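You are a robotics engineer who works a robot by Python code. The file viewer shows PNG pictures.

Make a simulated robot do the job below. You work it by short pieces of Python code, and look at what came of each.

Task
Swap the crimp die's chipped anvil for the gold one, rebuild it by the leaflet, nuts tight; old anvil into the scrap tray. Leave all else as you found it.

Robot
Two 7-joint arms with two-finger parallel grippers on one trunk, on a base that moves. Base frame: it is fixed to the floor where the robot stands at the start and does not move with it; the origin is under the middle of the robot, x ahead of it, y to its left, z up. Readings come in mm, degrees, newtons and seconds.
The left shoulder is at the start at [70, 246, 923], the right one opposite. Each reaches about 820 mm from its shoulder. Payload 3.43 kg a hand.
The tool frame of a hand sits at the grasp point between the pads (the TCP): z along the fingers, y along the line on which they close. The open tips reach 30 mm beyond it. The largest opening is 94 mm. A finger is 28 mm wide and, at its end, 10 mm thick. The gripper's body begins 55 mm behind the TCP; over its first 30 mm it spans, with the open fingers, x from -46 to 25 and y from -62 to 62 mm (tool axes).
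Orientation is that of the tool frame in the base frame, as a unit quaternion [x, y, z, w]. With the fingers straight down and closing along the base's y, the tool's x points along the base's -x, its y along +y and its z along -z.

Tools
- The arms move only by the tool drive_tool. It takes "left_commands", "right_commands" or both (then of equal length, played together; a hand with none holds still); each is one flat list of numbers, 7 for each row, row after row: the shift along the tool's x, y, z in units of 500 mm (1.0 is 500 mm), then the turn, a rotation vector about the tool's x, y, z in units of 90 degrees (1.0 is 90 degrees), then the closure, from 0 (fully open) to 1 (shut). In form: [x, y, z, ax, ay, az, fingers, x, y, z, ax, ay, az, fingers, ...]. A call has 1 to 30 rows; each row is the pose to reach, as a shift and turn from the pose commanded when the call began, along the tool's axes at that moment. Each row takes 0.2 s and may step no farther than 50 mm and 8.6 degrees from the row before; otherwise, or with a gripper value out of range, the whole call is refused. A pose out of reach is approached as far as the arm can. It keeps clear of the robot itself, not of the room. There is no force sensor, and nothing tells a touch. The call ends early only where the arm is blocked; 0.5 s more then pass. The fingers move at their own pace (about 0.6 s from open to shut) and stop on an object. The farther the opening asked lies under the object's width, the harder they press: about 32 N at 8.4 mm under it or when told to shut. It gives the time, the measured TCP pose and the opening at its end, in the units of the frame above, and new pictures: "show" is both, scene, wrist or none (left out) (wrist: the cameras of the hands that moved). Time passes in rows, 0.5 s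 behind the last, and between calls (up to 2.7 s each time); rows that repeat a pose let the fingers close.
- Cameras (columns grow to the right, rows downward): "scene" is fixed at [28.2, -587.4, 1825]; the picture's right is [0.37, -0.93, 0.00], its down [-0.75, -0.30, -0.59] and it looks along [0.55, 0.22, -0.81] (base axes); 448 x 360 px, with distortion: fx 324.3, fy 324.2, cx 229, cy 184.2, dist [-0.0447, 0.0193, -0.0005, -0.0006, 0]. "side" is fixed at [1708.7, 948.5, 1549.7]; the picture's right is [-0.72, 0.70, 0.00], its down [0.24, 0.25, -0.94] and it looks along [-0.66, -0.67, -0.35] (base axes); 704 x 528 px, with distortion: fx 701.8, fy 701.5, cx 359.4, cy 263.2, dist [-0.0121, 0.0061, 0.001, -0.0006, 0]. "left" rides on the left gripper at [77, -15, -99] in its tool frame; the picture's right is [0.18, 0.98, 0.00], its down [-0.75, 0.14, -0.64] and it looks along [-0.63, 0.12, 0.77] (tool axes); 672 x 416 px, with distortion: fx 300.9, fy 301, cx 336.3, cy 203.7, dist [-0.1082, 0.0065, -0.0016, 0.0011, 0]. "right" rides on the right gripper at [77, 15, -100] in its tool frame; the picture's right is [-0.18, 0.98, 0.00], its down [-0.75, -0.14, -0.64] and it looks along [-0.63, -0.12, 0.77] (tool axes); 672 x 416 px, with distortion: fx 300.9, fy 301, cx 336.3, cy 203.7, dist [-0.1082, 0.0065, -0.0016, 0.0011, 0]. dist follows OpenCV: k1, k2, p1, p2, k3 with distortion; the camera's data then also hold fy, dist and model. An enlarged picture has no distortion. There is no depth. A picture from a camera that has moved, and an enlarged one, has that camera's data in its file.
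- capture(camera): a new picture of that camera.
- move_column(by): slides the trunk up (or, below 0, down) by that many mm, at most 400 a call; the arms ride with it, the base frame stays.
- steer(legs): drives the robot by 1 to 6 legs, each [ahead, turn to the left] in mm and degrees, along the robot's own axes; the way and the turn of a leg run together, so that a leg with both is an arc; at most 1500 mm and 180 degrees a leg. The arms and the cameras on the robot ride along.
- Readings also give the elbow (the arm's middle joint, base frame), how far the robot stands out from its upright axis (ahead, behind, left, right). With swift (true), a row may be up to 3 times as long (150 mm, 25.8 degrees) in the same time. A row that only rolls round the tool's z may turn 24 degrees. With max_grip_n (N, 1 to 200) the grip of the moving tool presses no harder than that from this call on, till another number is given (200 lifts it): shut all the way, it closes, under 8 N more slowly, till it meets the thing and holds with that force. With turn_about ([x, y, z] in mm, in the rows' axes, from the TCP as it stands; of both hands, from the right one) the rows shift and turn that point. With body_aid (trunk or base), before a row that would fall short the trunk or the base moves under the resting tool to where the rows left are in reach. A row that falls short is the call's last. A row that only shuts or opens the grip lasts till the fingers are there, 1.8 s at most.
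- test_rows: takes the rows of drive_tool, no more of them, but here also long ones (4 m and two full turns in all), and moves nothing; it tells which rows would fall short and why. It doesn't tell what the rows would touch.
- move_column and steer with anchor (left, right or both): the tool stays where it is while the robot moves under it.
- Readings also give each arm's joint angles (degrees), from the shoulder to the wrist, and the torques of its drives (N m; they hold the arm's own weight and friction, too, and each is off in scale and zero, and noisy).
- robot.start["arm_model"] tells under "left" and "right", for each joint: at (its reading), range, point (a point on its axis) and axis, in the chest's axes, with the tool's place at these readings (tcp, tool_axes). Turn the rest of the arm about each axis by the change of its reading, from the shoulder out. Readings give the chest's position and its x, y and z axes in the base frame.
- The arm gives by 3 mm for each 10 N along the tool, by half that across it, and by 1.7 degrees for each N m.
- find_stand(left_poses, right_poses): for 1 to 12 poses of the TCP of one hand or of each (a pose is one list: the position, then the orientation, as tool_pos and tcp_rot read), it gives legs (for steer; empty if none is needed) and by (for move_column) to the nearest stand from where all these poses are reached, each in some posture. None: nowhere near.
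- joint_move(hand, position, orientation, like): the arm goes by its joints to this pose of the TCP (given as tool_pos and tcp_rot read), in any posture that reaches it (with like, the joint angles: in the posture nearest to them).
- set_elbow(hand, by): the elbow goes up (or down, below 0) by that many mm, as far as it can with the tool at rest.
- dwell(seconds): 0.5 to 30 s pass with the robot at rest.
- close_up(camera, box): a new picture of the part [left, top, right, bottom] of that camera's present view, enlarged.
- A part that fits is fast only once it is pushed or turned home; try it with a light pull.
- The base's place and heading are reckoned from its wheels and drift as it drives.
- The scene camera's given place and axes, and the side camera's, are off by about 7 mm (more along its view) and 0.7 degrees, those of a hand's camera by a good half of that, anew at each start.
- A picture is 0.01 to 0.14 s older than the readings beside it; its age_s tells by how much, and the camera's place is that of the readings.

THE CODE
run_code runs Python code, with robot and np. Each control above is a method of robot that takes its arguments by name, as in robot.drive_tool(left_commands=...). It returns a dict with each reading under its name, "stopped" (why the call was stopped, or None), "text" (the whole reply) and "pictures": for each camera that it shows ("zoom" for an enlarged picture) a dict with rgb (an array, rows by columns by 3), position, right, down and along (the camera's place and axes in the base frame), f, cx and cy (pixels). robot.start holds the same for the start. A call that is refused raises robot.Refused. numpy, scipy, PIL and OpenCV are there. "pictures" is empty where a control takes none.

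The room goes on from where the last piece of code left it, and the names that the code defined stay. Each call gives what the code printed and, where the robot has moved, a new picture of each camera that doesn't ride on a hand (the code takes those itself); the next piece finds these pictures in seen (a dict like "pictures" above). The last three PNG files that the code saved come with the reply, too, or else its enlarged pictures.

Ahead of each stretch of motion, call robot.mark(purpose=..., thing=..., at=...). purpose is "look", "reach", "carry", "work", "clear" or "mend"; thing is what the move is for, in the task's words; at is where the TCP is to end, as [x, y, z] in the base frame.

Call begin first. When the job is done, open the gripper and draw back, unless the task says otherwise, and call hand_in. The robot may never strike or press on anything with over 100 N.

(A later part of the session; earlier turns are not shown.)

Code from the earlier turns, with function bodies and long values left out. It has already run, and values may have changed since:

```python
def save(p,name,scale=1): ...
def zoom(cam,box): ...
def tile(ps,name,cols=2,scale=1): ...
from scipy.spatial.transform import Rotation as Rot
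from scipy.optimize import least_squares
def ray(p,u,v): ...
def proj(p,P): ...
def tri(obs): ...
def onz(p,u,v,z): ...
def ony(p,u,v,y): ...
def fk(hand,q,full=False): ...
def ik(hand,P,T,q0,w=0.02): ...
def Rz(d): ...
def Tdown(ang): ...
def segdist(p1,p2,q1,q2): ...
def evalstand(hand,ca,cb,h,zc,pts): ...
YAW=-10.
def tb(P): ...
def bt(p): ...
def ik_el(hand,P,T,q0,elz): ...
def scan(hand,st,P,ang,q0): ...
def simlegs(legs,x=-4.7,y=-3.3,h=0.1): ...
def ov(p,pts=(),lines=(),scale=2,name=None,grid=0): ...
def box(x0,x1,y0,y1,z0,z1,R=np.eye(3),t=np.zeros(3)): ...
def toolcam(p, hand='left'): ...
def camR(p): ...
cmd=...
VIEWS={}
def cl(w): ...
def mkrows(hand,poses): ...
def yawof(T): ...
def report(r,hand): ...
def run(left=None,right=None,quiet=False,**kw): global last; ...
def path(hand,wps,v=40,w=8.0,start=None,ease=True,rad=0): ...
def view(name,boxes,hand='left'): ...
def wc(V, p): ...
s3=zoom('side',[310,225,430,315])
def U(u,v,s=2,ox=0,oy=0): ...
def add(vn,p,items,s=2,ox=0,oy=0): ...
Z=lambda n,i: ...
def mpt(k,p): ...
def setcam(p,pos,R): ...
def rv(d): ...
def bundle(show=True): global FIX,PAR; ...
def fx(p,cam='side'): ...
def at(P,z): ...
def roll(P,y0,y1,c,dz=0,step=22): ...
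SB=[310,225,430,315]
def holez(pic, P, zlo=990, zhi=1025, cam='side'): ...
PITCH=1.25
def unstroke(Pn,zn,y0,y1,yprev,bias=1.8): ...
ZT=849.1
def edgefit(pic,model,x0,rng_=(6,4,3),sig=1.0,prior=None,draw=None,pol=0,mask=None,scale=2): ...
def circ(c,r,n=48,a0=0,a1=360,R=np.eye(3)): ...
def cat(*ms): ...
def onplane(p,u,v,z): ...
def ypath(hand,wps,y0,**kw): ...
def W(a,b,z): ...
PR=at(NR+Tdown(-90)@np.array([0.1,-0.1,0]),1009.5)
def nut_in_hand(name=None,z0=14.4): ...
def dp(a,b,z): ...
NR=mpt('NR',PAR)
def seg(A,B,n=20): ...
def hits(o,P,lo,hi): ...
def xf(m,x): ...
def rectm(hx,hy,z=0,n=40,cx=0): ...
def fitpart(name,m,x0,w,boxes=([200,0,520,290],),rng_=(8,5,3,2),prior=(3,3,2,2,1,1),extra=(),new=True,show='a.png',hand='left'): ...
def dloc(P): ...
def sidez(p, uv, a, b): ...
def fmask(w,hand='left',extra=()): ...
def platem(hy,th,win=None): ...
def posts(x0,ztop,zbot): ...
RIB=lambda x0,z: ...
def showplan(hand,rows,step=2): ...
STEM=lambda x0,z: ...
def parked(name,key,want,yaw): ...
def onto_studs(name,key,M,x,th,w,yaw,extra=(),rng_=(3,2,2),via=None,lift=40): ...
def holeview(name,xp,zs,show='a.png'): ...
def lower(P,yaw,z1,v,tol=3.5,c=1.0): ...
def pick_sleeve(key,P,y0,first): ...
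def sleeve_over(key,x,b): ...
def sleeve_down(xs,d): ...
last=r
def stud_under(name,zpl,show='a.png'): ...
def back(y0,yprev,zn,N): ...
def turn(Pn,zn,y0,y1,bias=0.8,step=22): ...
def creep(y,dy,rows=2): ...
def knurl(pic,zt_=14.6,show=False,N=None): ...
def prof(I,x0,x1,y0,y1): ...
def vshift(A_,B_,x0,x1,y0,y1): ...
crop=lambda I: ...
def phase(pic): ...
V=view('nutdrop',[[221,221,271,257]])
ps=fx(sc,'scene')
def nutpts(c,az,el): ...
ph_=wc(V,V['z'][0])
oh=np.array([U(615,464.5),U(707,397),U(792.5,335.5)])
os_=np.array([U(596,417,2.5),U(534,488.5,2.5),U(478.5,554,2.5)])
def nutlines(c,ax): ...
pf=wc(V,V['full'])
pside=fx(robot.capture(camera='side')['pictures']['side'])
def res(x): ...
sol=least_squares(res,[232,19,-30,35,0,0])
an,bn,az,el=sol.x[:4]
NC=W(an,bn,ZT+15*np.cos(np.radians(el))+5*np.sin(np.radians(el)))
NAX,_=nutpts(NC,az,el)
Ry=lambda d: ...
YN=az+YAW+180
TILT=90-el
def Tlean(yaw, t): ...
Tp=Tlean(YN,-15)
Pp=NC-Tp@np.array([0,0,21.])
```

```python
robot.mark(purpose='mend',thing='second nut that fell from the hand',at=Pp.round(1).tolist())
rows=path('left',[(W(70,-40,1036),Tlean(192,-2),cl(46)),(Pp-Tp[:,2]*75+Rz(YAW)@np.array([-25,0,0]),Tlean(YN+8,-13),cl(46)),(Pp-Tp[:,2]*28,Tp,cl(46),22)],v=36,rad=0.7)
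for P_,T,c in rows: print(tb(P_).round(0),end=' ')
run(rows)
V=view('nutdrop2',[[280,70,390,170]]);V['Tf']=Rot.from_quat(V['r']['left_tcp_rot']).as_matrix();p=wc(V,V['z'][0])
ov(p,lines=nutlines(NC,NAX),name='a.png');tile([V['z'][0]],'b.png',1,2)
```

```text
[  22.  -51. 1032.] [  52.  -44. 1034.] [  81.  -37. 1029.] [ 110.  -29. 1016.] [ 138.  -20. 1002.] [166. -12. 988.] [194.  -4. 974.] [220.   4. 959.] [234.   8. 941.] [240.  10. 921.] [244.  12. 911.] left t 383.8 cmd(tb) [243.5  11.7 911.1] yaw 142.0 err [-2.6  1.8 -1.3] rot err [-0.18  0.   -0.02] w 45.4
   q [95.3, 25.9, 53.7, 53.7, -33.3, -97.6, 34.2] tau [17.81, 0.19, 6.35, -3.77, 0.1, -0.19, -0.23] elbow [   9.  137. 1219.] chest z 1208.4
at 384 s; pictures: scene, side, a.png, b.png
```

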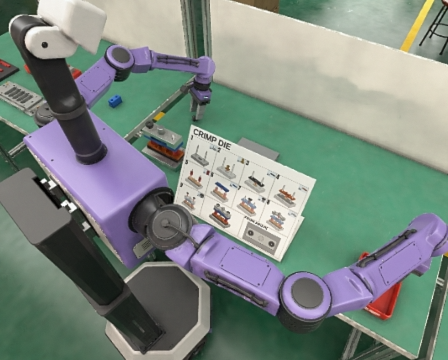

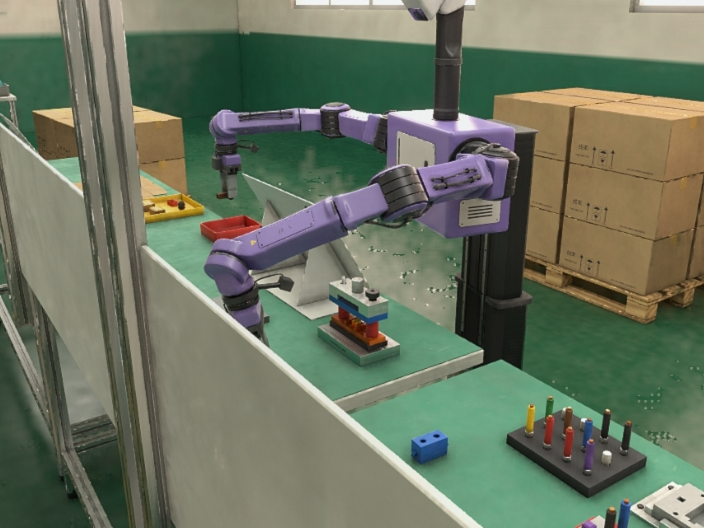

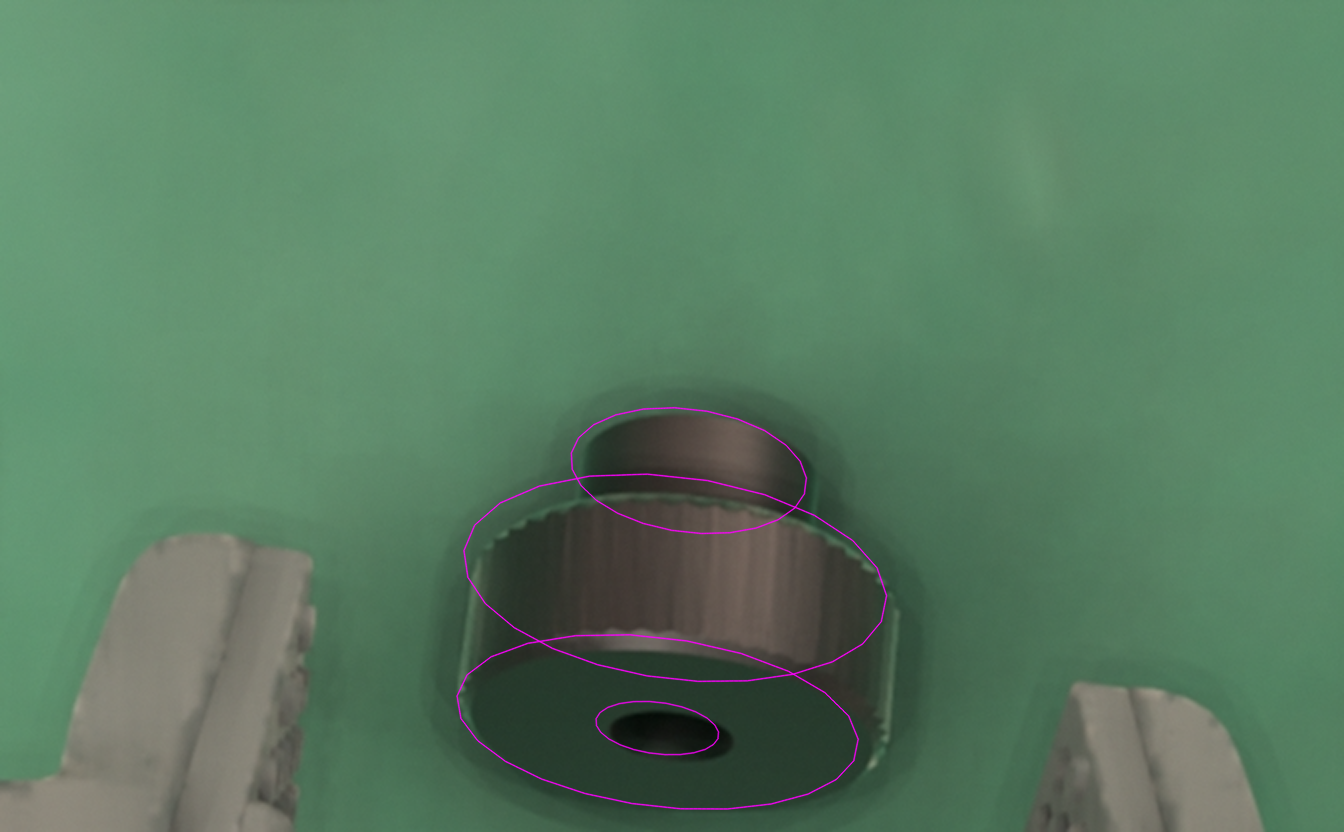

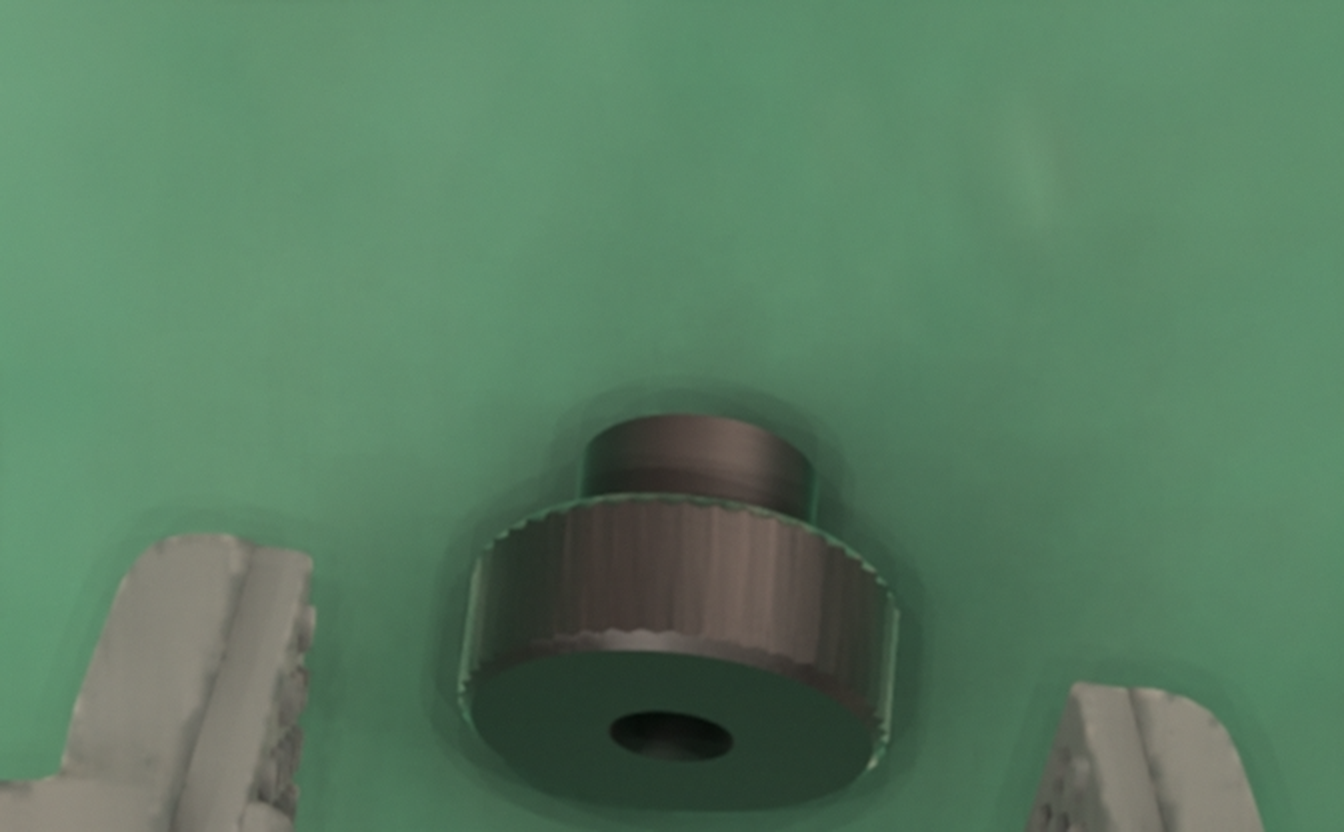

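```python
def M_nut(x,neck=True):
    # x: head centre, pitch about tool y, roll about tool x, face radius, neck radius
    R_=Ry(x[3])@Rot.from_euler('x',x[4],degrees=True).as_matrix();Ps=[];Ts=[]
    for h,r_,n_,a0,a1 in ((-5.5,4.34,32,0,360),(-5.5,x[5],40,-60,60),(14.5,x[6],30,-65,65))[:3 if neck else 2]:
        th=np.radians(np.linspace(a0,a1,n_,endpoint=False))
        Ps.append(np.stack([r_*np.cos(th),r_*np.sin(th),0*th+h],1));Ts.append(np.stack([-np.sin(th),np.cos(th),0*th],1))
    return np.vstack(Ps)@R_.T+x[:3],np.vstack(Ts)@R_.T
def nutfit(name,x0,rng_=(14,8,4,3),box_=None,prior=(3,3,3,8,8,.3,.1),show='a.png'):
    if box_: view(name,[box_])
    dr=[];x,q=edgefit(toolcam(VIEWS[name]['z'][0]),M_nut,x0,rng_=rng_,prior=prior,draw=dr)
    if show: save(dr[0],show)
    print(name,x.round(2),q);return x
c0=V['T'].T@(NC-V['P']);print(c0)
xn=nutfit('nutdrop2',[c0[0]-0.4,c0[1]+0.9,c0[2],36,0,13.6,8.5],rng_=(10,6,4,3))
Rn=Ry(xn[3])@Rot.from_euler('x',xn[4],degrees=True).as_matrix();axw=-(V['Tf']@Rn)[:,2]
print('centre',tb(V['P']+V['T']@xn[:3]),'el',np.degrees(np.arcsin(axw[2])),'az',np.degrees(np.arctan2(axw[1],axw[0]))-YAW)
```

```text
[-0. -0. 49.]
nutdrop2 [ 0.1   1.06 48.33 36.43  0.79 14.04  8.5 ] (102, 102, 0.02)
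centre [232.88  18.54 864.43] el 38.67165686927731 az -26.85560255748984
at 384 s; pictures: a.png
```

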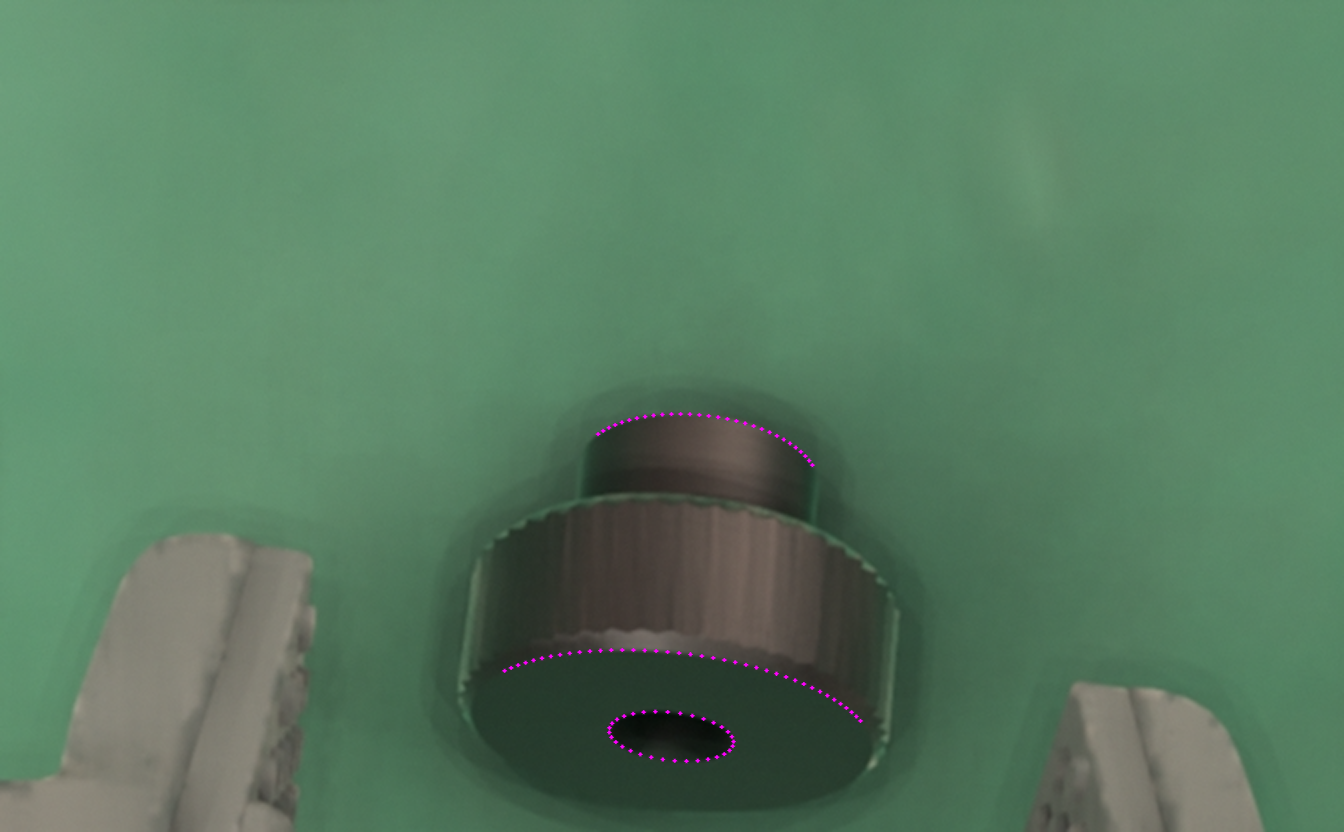

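```python
Tp=Tlean(YN+1,-15);NC2=V['P']+V['T']@xn[:3];Pp=NC2-Tp@np.array([0,0,21.])
run([(Pp-Tp[:,2]*d,Tp,cl(w)) for d,w in ((21,46),(11,43),(3,40),(0,38))]+[(Pp,Tp,1.0),(Pp,Tp,1.0)])
NB=[275,90,395,200]
xg=nutfit('nutR_g',[0,0,21,36,0,14.04,8.5],rng_=(16,8,4,3),box_=NB,prior=(3,3,3,8,8,.05,.05),show='b.png')
robot.mark(purpose='carry',thing='second nut',at=at(PR,1014.5).round(1).tolist())
run([(Pp+[0,0,dz],Tp,1.0) for dz in (2,6,12,19,24,26)])
xg2=nutfit('nutR_g2',xg,rng_=(10,6,4,3),box_=NB,prior=(3,3,3,8,8,.05,.05))
```

```text
left t 385.6 cmd(tb) [237.7  16.1 884.7] yaw 143.0 err [-0.9  0.5 -0.1] rot err [-0.03  0.04  0.03] w 28.9
   q [93.0, 25.8, 52.6, 53.3, -34.5, -94.2, 33.2] tau [17.97, 0.77, 5.93, -3.74, 0.01, -0.04, -0.19] elbow [  10.  136. 1205.] chest z 1208.4  
nutR_g [ 0.65  0.03 21.47 36.54  0.   14.04  8.5 ] (100, 100, 0.02)
left t 387.2 cmd(tb) [237.7  16.1 910.7] yaw 143.0 err [-1.2  0.9 -0.1] rot err [-0.14  0.06  0.08] w 28.9
   q [96.7, 27.1, 51.9, 56.4, -32.8, -96.2, 35.1] tau [18.6, 1.15, 6.2, -3.25, 0.07, -0.19, -0.1] elbow [   9.  141. 1221.] chest z 1208.4  
nutR_g2 [ 0.59  0.05 21.55 36.53  0.   14.06  8.5 ] (100, 100, 0.04)
at 387 s; pictures: scene, side, b.png, a.png
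```

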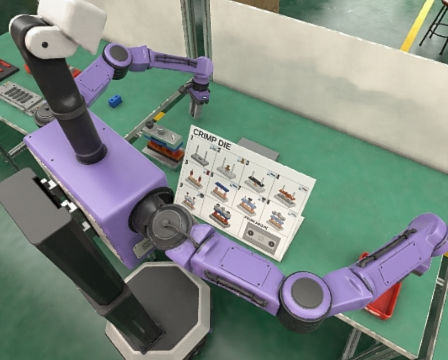

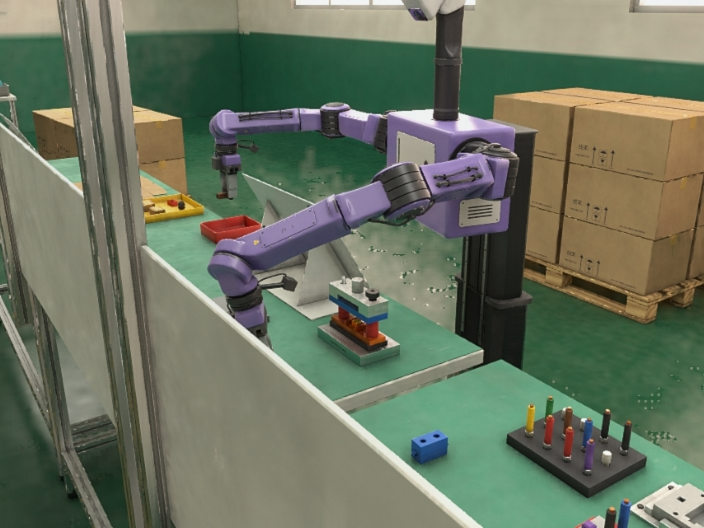

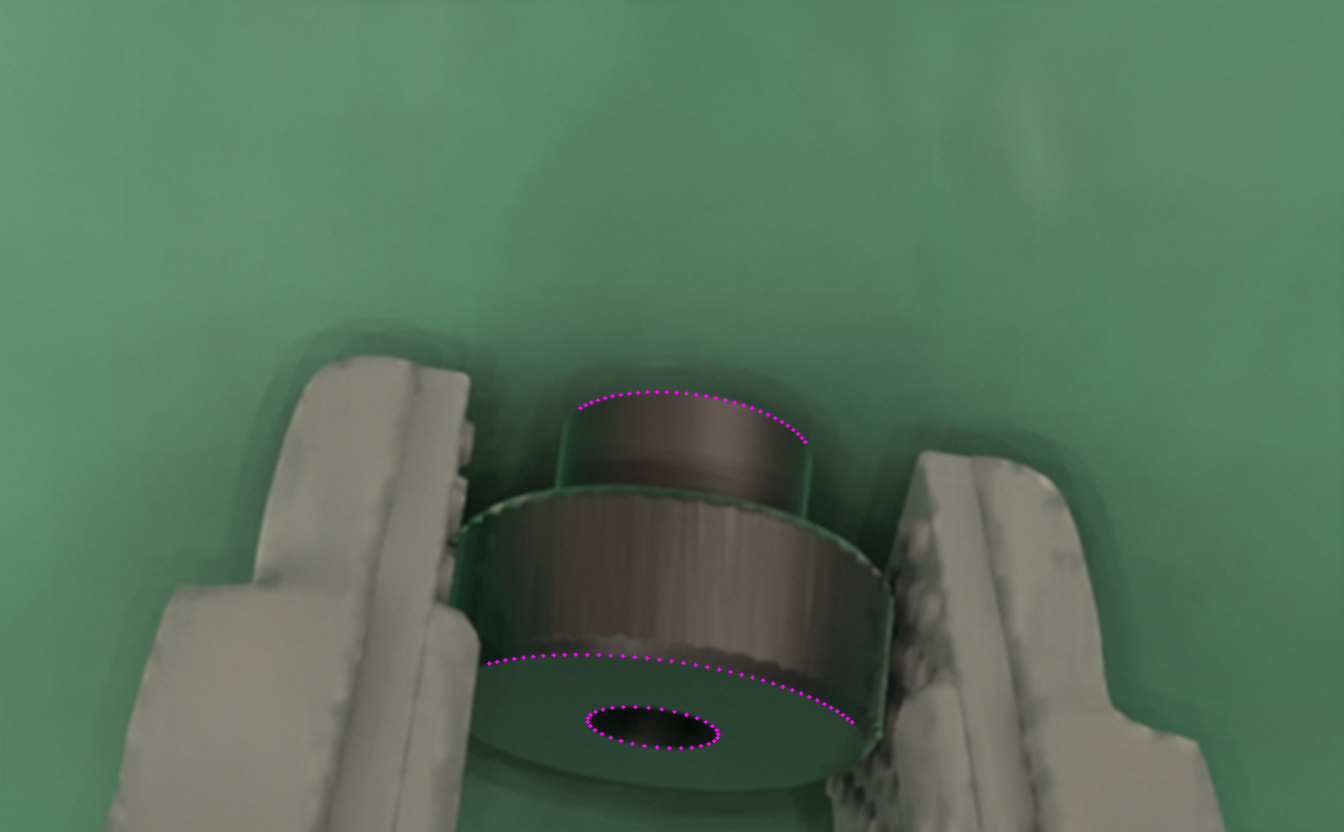

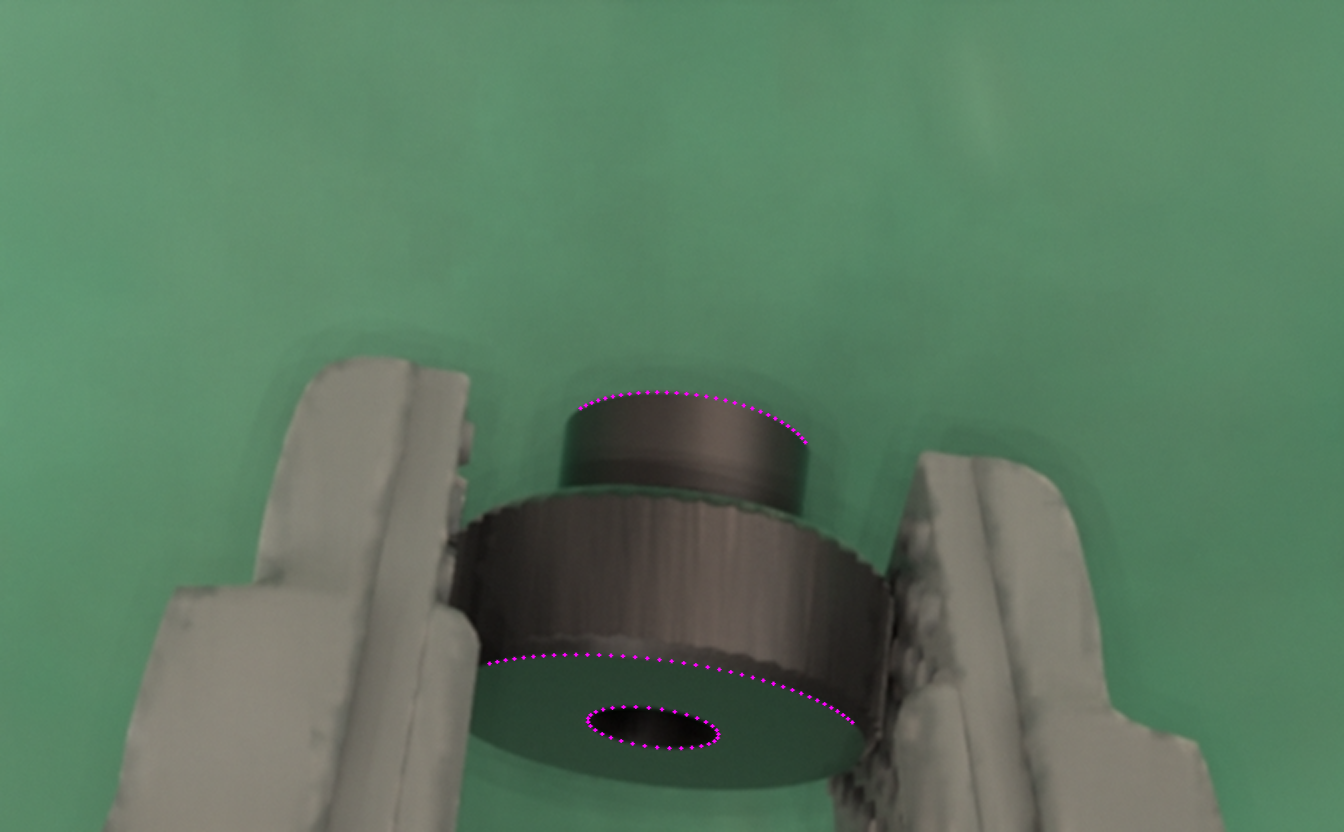

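```python
nh=xg2[:3].copy();LEAN=xg2[3];YS=70
Ts=Tlean(YS,LEAN);tcp=lambda N,T:np.array(N)-T@nh
Tm=Tlean(105,12)
rows=path('left',[(tcp(W(178,-20,898),Tm),Tm,1),(tcp(W(125,-55,915),Ts),Ts,1)],v=22,w=7.5,rad=0.7)
print(robot.test_rows(left_commands=mkrows('left',rows+[(tcp(W(110,-55,1022),Ts),Ts,1),(tcp(at(NR,1020),Ts),Ts,1),(tcp(at(NR,994),Ts),Ts,1)]))['text'])
run(rows)
xg3=nutfit('nutR_g3',xg2,rng_=(10,6,4,3),box_=NB,prior=(3,3,3,8,8,.05,.05),show='b.png')
assert last['left_width']>27 and np.abs(xg3-xg2)[:5].max()<1.5
ZN=991.7+4+14.5
rows=path('left',[(tcp(W(105,-55,1000),Ts),Ts,1,22),(tcp(W(75,-55,1022),Ts),Ts,1,22),(tcp(at(PR,1020),Ts),Ts,1,20),(tcp(at(PR,ZN),Ts),Ts,1,6)],rad=0.6)
for P_,T,c in rows: print(tb(P_+T@nh).round(0),end=' ')
run(rows)
xg4=nutfit('nutR_g4',xg2,rng_=(10,6,4,3),box_=[265,50,405,200],prior=(3,3,3,8,8,.05,.05))
tile([zoom('side',[315,250,385,310])],'c.png',1,1.8)
```

```text
every row is in reach
left t 390.6 cmd(tb) [127.1 -42.8 932.7] yaw 70.0 err [-1.1  1.  -1. ] rot err [-0.2   0.07  0.09] w 28.9
   q [87.4, 63.2, 73.1, 101.3, -43.8, -59.6, -50.7] tau [12.76, 1.73, 9.39, 0.71, 0.42, 0.48, -0.23] elbow [ -75.  297. 1195.] chest z 1211.3  
nutR_g3 [ 0.42  0.09 21.95 36.46  0.04 14.08  8.5 ] (102, 100, 0.02)
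[123. -55. 925.] [118. -55. 946.] [113. -55. 967.] [108. -55. 988.] [  97.  -55. 1005.] [  80.  -55. 1017.] [  62.  -55. 1022.] [  42.  -55. 1021.] [  23.  -55. 1020.] [   9.  -55. 1018.] [   7.  -55. 1013.] [   7.  -55. 1010.] left t 393.5 cmd(tb) [   9.   -42.8 1027.9] yaw 70.0 err [-0.9  1.3 -0.2] rot err [-0.26 -0.15 -0.1 ] w 28.9
   q [103.4, 82.0, 70.3, 132.6, -49.1, -65.9, -29.0] tau [7.5, -0.06, 8.03, 0.43, 0.29, 0.63, -0.17] elbow [-153.  351. 1217.] chest z 1211.3  
nutR_g4 [ 0.19  0.08 22.39 36.43  0.1  14.07  8.5 ] (99, 98, 0.06)
at 393 s; pictures: scene, side, b.png, a.png, c.png
```

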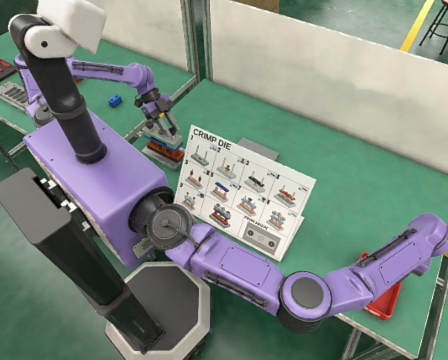

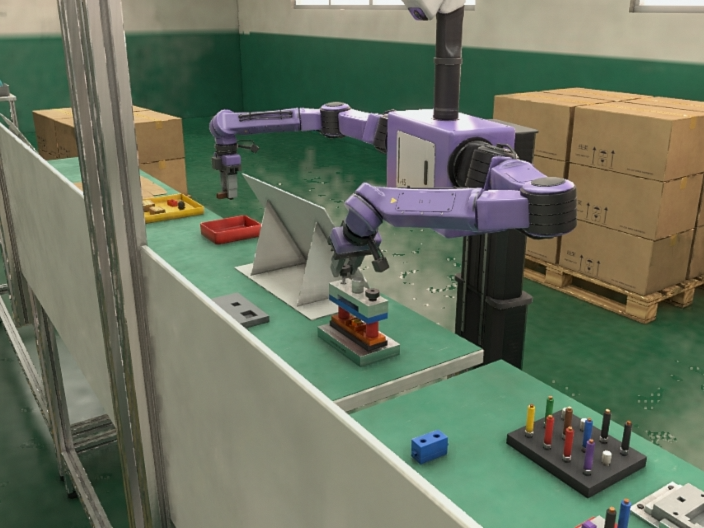

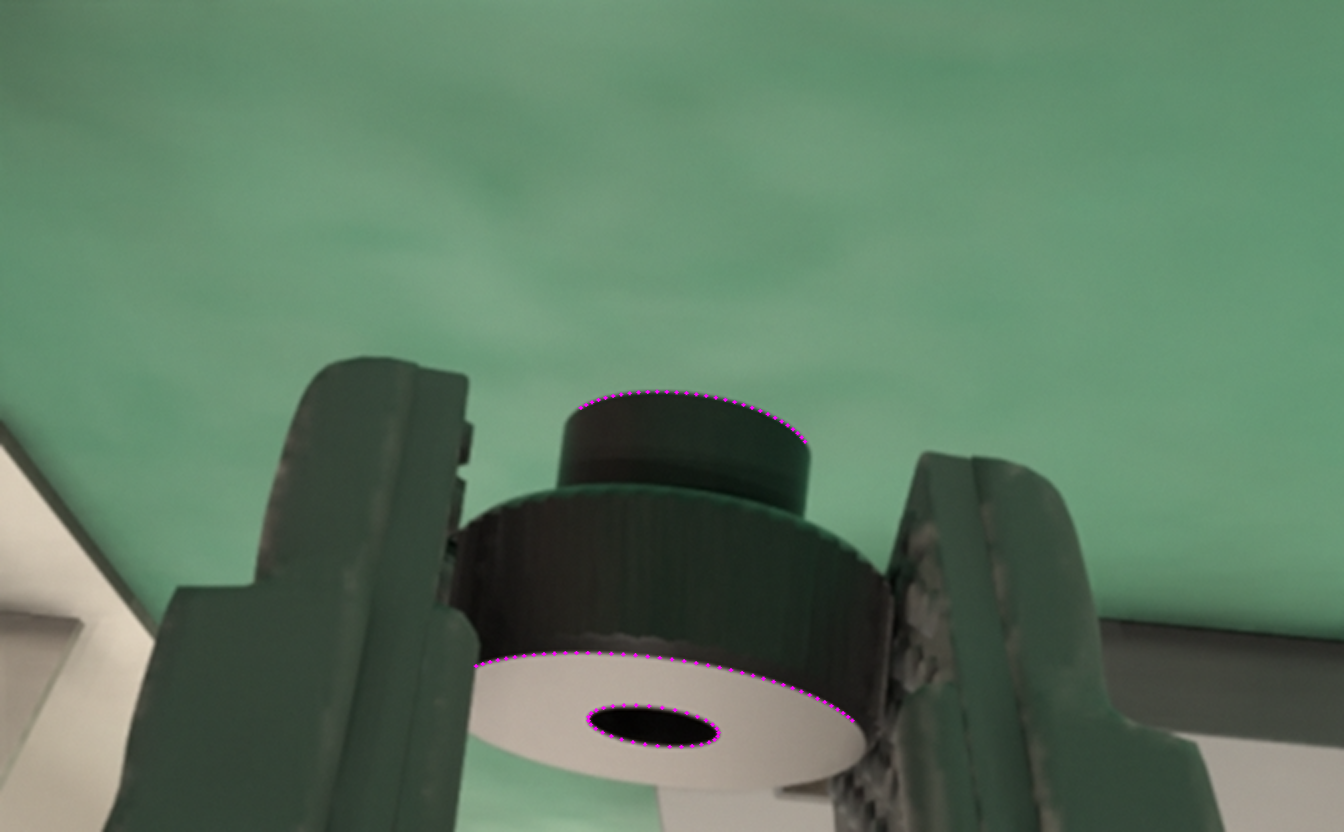

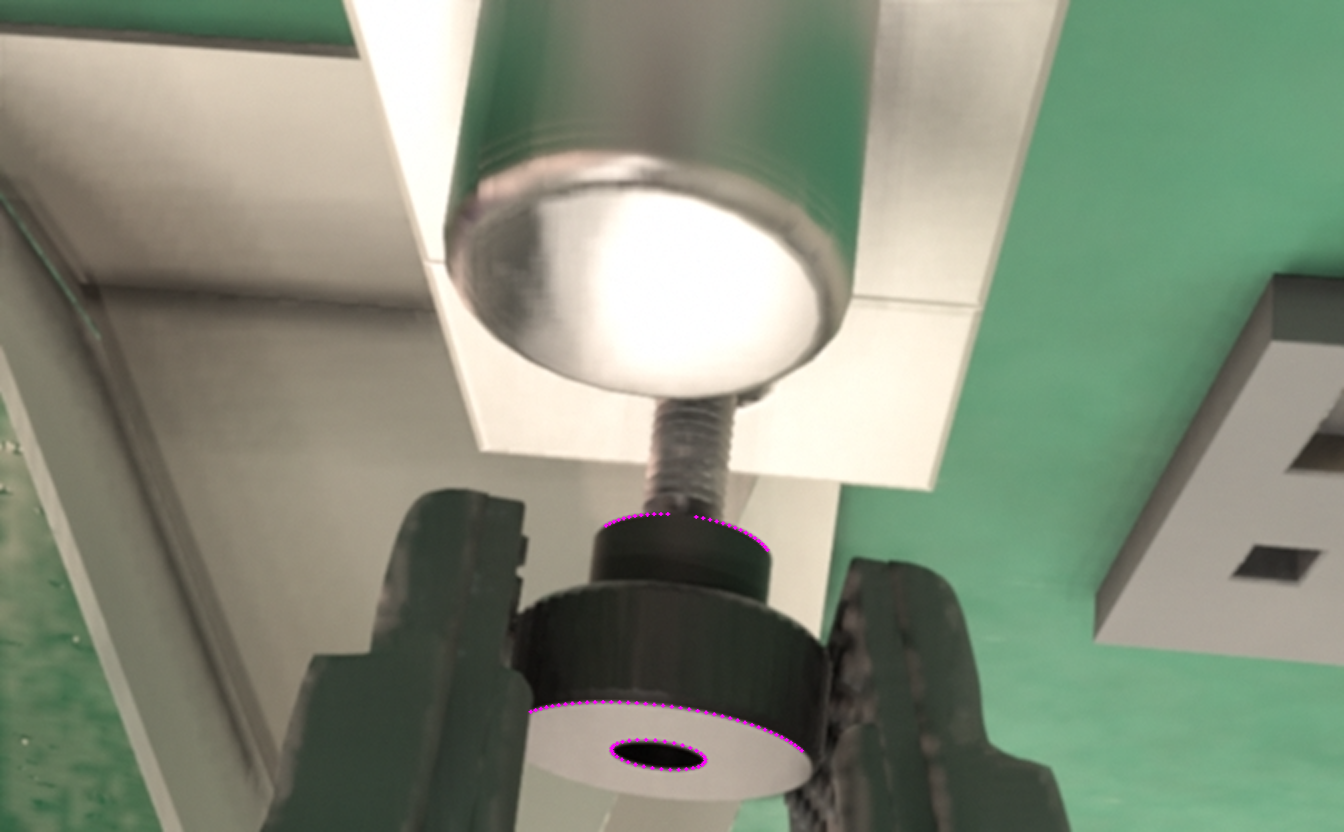

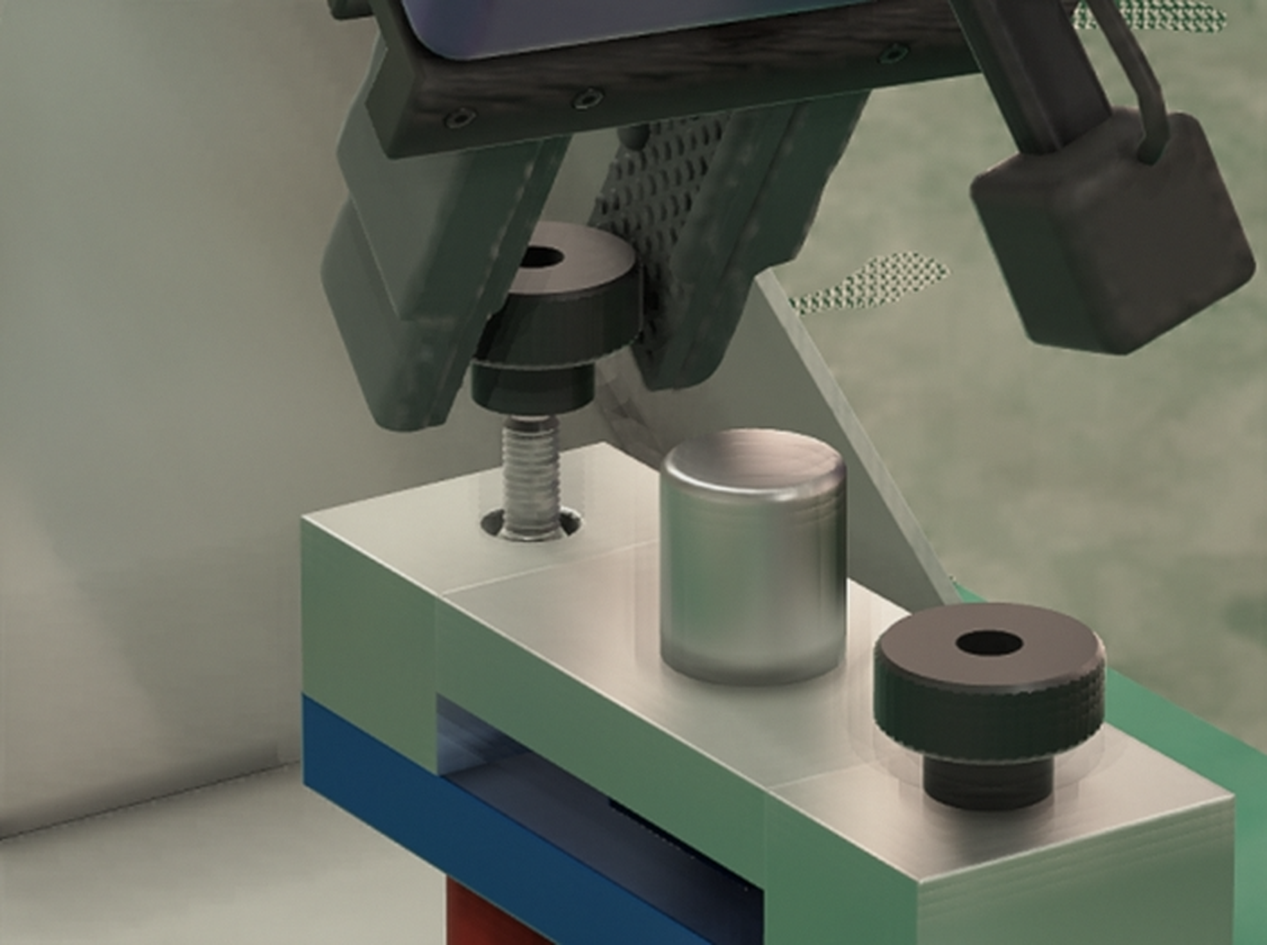

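```python
Ni=at(PR,0)+Rz(YAW)@np.array([-0.5,-0.9,0])
run([(tcp(at(Ni,z),Ts),Ts,1.0) for z in (1008.7,1006,1003,1000,997,995.2,994.2)])
xg5=nutfit('nutR_g5',xg4,rng_=(10,6,4,3),box_=[265,50,405,200],prior=(3,3,3,8,8,.05,.05))
sR=zoom('side',[315,250,385,310]);print(holez(sR,NR))
tile([sR],'c.png',1,1.8)
```

```text
left t 395.0 cmd(tb) [   8.5  -43.7 1011.9] yaw 70.0 err [-1.5  1.1 -0.8] rot err [-0.06 -0.01 -0.07] w 28.9
   q [102.0, 81.3, 68.9, 132.3, -51.4, -63.5, -30.1] tau [8.25, -0.17, 8.05, 0.64, 0.27, 0.74, -0.16] elbow [-147.  353. 1215.] chest z 1211.3  
nutR_g5 [ 0.94  0.04 21.48 36.8   0.01 14.07  8.51] (75, 73, 0.24)
(1000.45, 108)
at 395 s; pictures: scene, side, a.png, c.png
```

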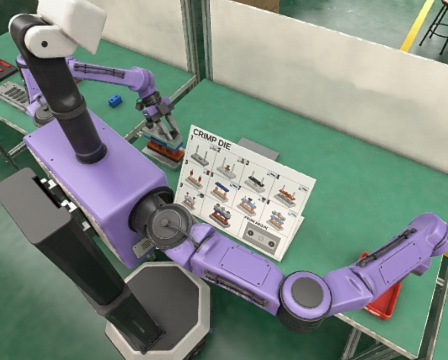

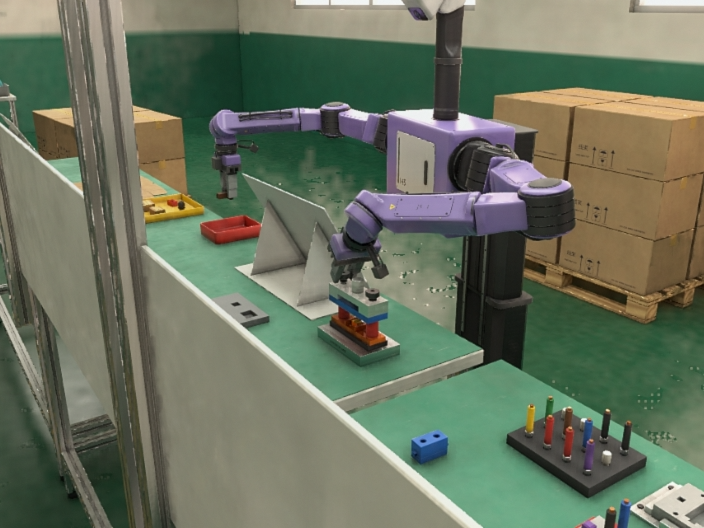

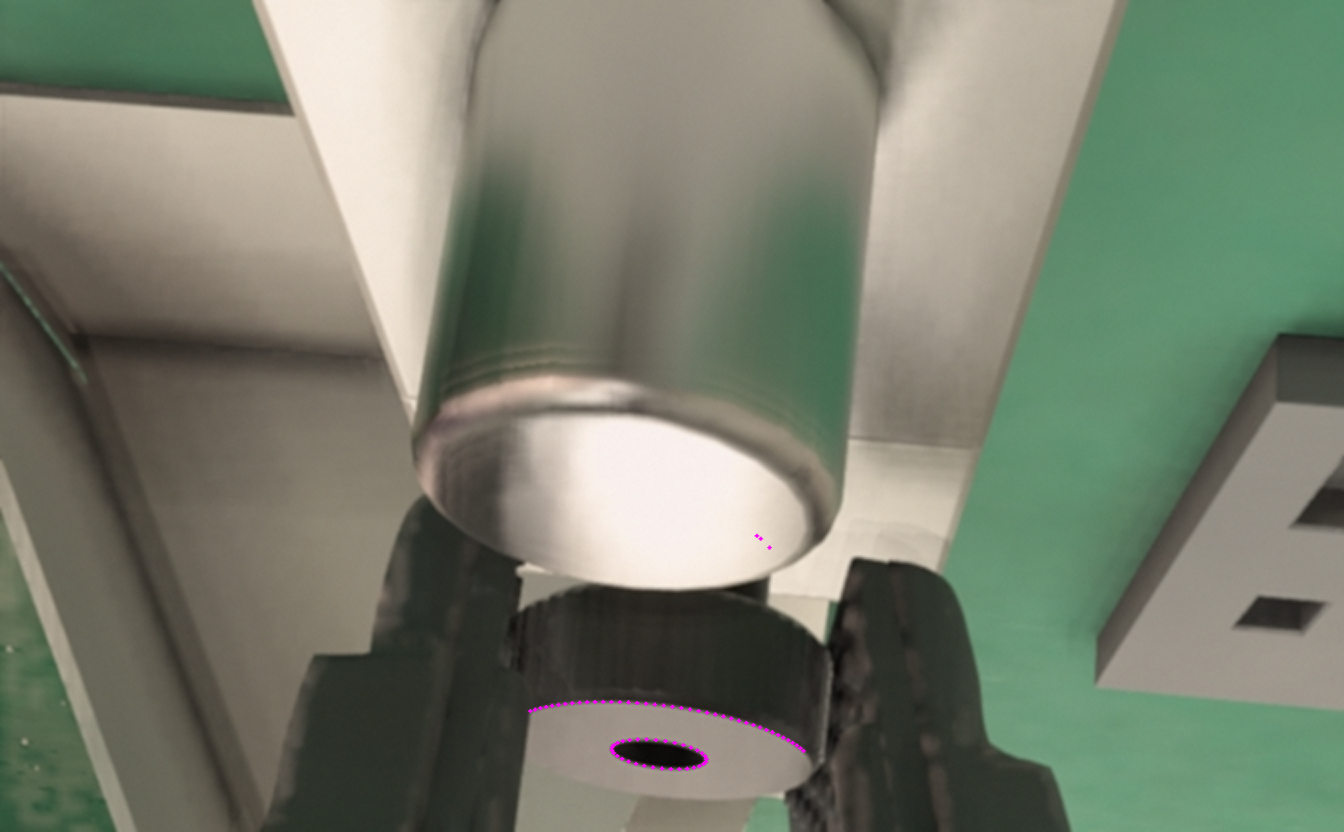

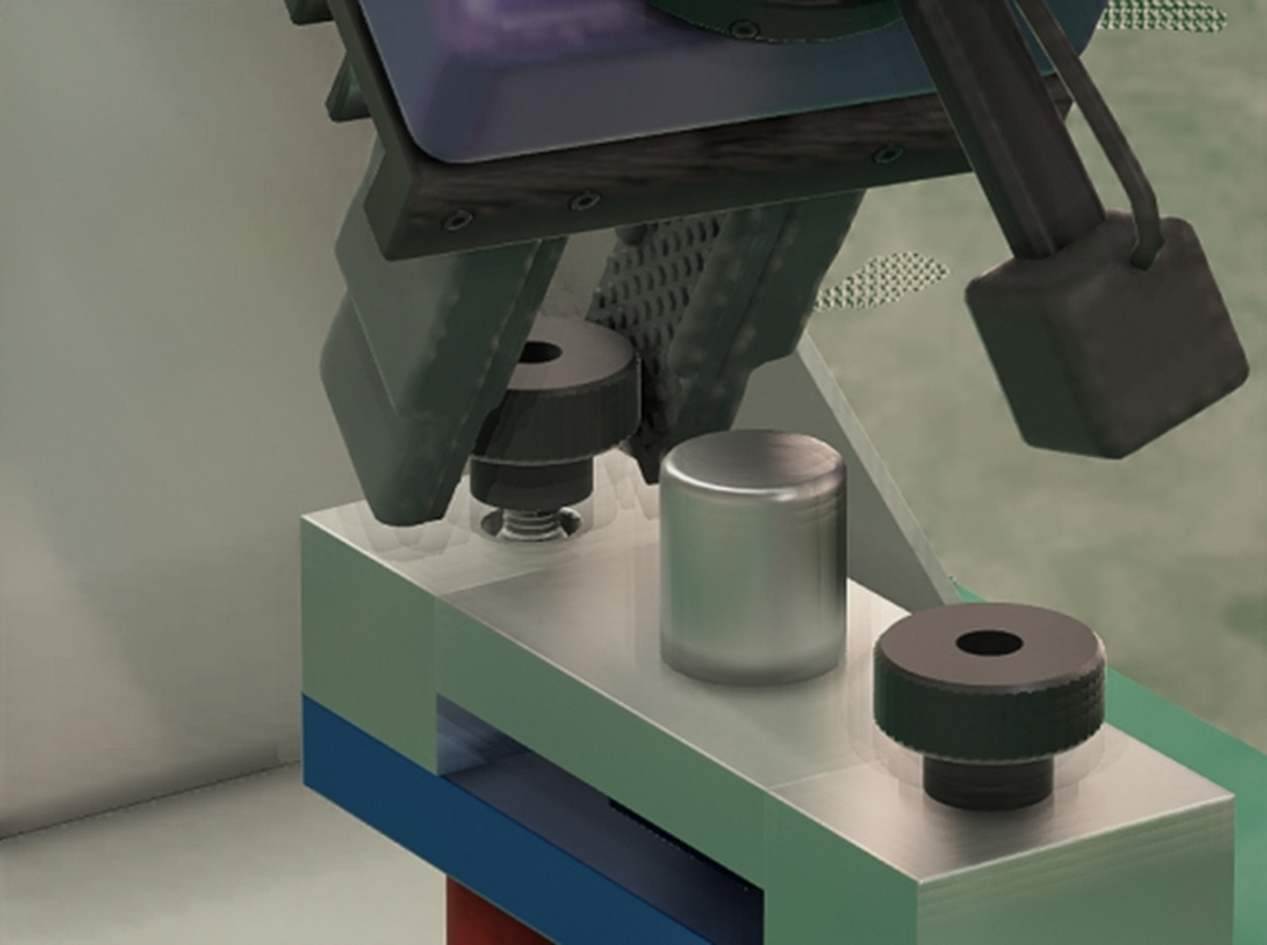

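```python
robot.mark(purpose='work',thing='screw the second nut down',at=at(PR,1009.5).round(1).tolist())
Pc,Tc,_=cmd['left'];N0=Pc+Tc@nh;N1=at(PR,1000.45+14.4)+Tdown(YS)@nh*[0,0,1]
rows=[(Pc,Tc,cl(40))]
for k in range(1,6):
    s=k/5;T_=Tlean(YS,LEAN*(1-s));h_=nh*[1-s,1-s,1]
    rows.append((N0+(N1-N0)*s-T_@h_,T_,cl(40)))
print(tb(rows[-1][0]))
rows+=roll(rows[-1][0],YS,208,cl(40),step=23.5)
try: run(rows)
except robot.Refused as e:
    print(e);run(rows[:6],quiet=True);run(rows[6:])
hz=holez(zoom('side',SB),NR);n,xx,q=nut_in_hand('tmp');print(hz,xx,q,'original',holez(s3,NR))
assert abs(hz[0]-1000.4)<0.5 and np.abs(xx[:2]).max()<2.5
zn=turn(PR,hz[0],208,-90,bias=1.4)
z_=back(208,-90,zn,NR)
tile([s3,zoom('side',SB)],'c.png',2,1.2)
```

```text
[   6.88  -55.02 1014.85]
left t 398.3 cmd(tb) [   6.9  -55.  1014.8] yaw -152.0 err [-1.3  1.6 -0.4] rot err [ 0.28 -0.17  0.13] w 39.8
   q [131.1, 47.0, 47.4, 130.3, -52.9, -78.0, 141.8] tau [11.04, -1.19, 7.35, -2.03, -0.12, 0.19, -0.15] elbow [ -69.  248. 1338.] chest z 1209.0  
(1000.65, 162) [-0.08  0.75  4.34] (48, 48, 0.02) original (995.6, 173)
turned to -90 w 28.7 t7 -0.23 rot err [ 0.24  0.08 -0.16] dz 1.1
open: nut top (999.6, 160) in tool [0.08 0.45 4.32]
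at 406 s; pictures: scene, side, c.png
```

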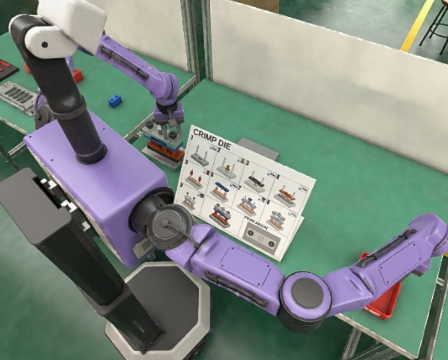

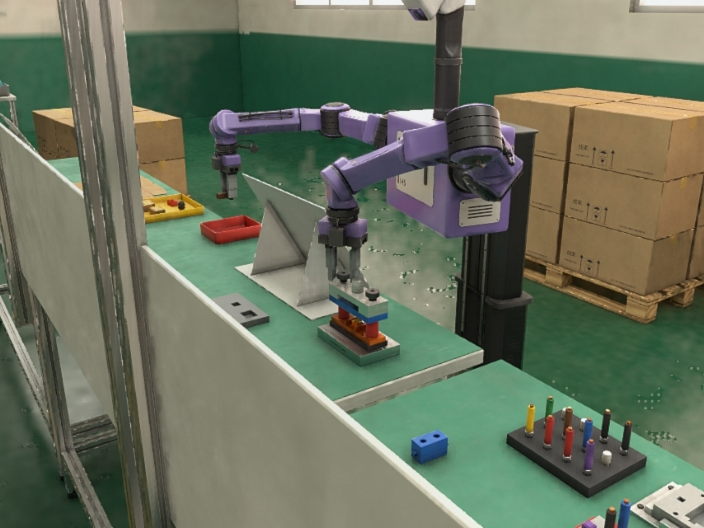

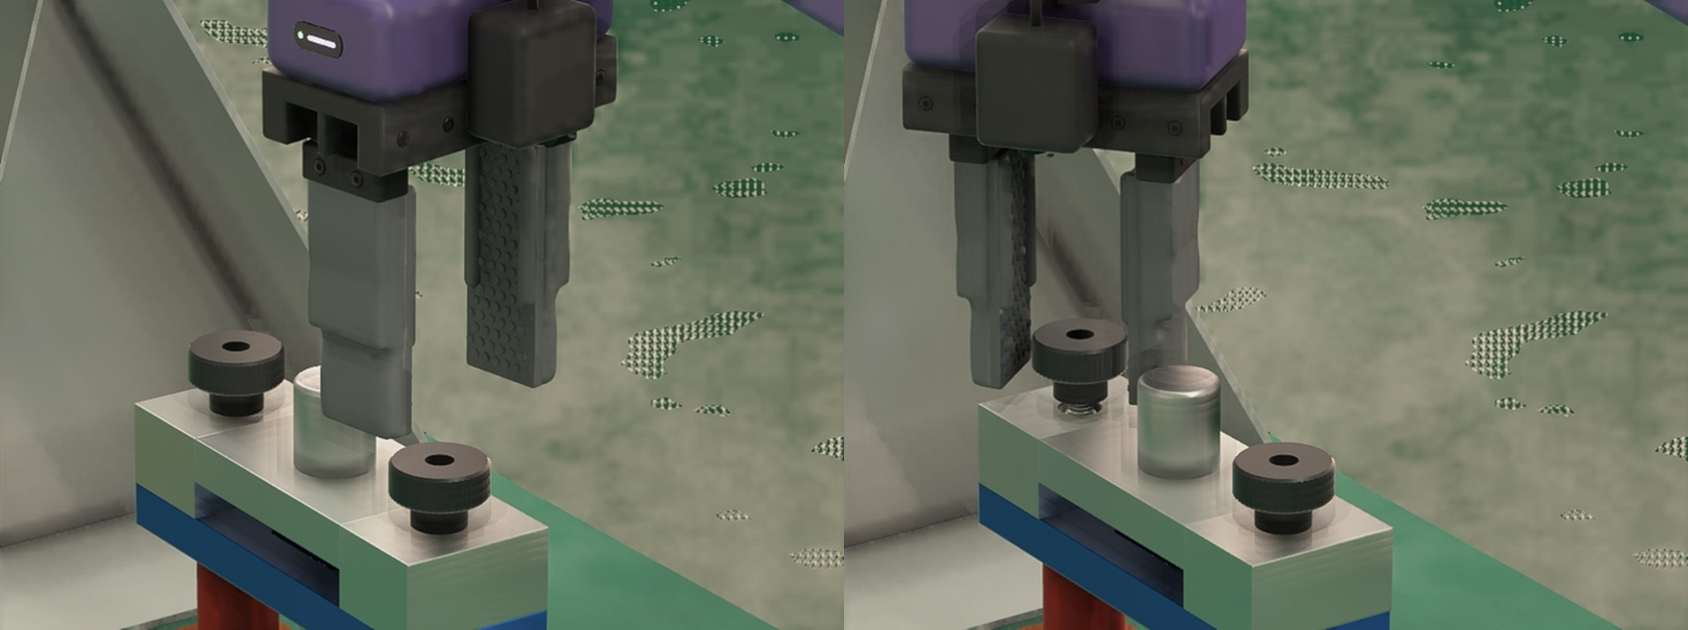

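```python
for k in range(3):
    zn=turn(PR,z_-0.2,208,-90)+0.2
    z_=back(208,-90,zn-0.2,NR)
    assert abs(z_-zn)<0.4
robot.mark(purpose='work',thing='tighten the second nut',at=at(PR,1009.2).round(1).tolist())
print('degrees left',(z_-995.55)/PITCH*360)
zn=turn(PR,z_-0.2,208,-62,bias=0.5);y=-62
ims=[zoom('left',[295,110,385,200])];yaws=[]
def myaw(r):
    R_=Rot.from_quat(r['left_tcp_rot']).as_matrix();return np.degrees(np.arctan2(R_[1,0],R_[0,0]))
yaws.append(myaw(last))
for dy in (-18.75,-11.25):
    y,r=creep(y,dy);ims.append(zoom('left',[295,110,385,200]));yaws.append(myaw(r))
ph=[phase(i) for i in ims]
for yw_,p_ in zip(yaws,ph): print(round(yw_,2),'phase in hand %.2f'%p_[0],'amp %.1f'%p_[1],'world phase(48) %.2f'%((yw_-p_[0]*44/48)%7.5),p_[2].round(2))
tile([{'rgb':np.repeat(np.clip((p_[3][::-1]-20)*2.2,0,255)[...,None],3,2)} for p_ in ph],'a.png',1,2)
now=zoom('side',SB);print(holez(now,NR));tile([s3,now],'c.png',2,1.2)
```

```text
turned to -90 w 28.9 t7 -0.23 rot err [-0.16  0.16 -0.24] dz 1.2
open: nut top (998.55, 156) in tool [0.07 0.12 4.31]
turned to -90 w 28.5 t7 -0.27 rot err [ 0.    0.   -0.16] dz 0.7
open: nut top (997.55, 155) in tool [0.36 0.76 4.29]
turned to -90 w 28.2 t7 -0.23 rot err [ 0.    0.   -0.16] dz 1.4
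open: nut top (996.5, 148) in tool [-0.32  0.5   4.32]
degrees left 273.6000000000131
turned to -62 w 28.1 t7 -0.35 rot err [ 0.1  -0.06  0.25] dz 0.3
yaw -80.75 w 28.1 t7 -0.46 rot err [ 0.09 -0.07  0.24] pos err [-1.8  0.4  0.2]
yaw -92.0 w 28.1 t7 -0.56 rot err [ 0.08 -0.08  0.7 ] pos err [-1.8  0.3  0.2]
-61.75 phase in hand -2.26 amp 4.2 world phase(48) 0.32 [-0.15 -0.04  4.2 ]
-80.51 phase in hand -2.37 amp 3.8 world phase(48) 4.17 [-0.21  0.01  4.29]
-91.3 phase in hand -2.93 amp 3.9 world phase(48) 1.39 [-0.29  0.02  4.29]
(995.5, 80)
at 434 s; pictures: scene, side, a.png, c.png
```

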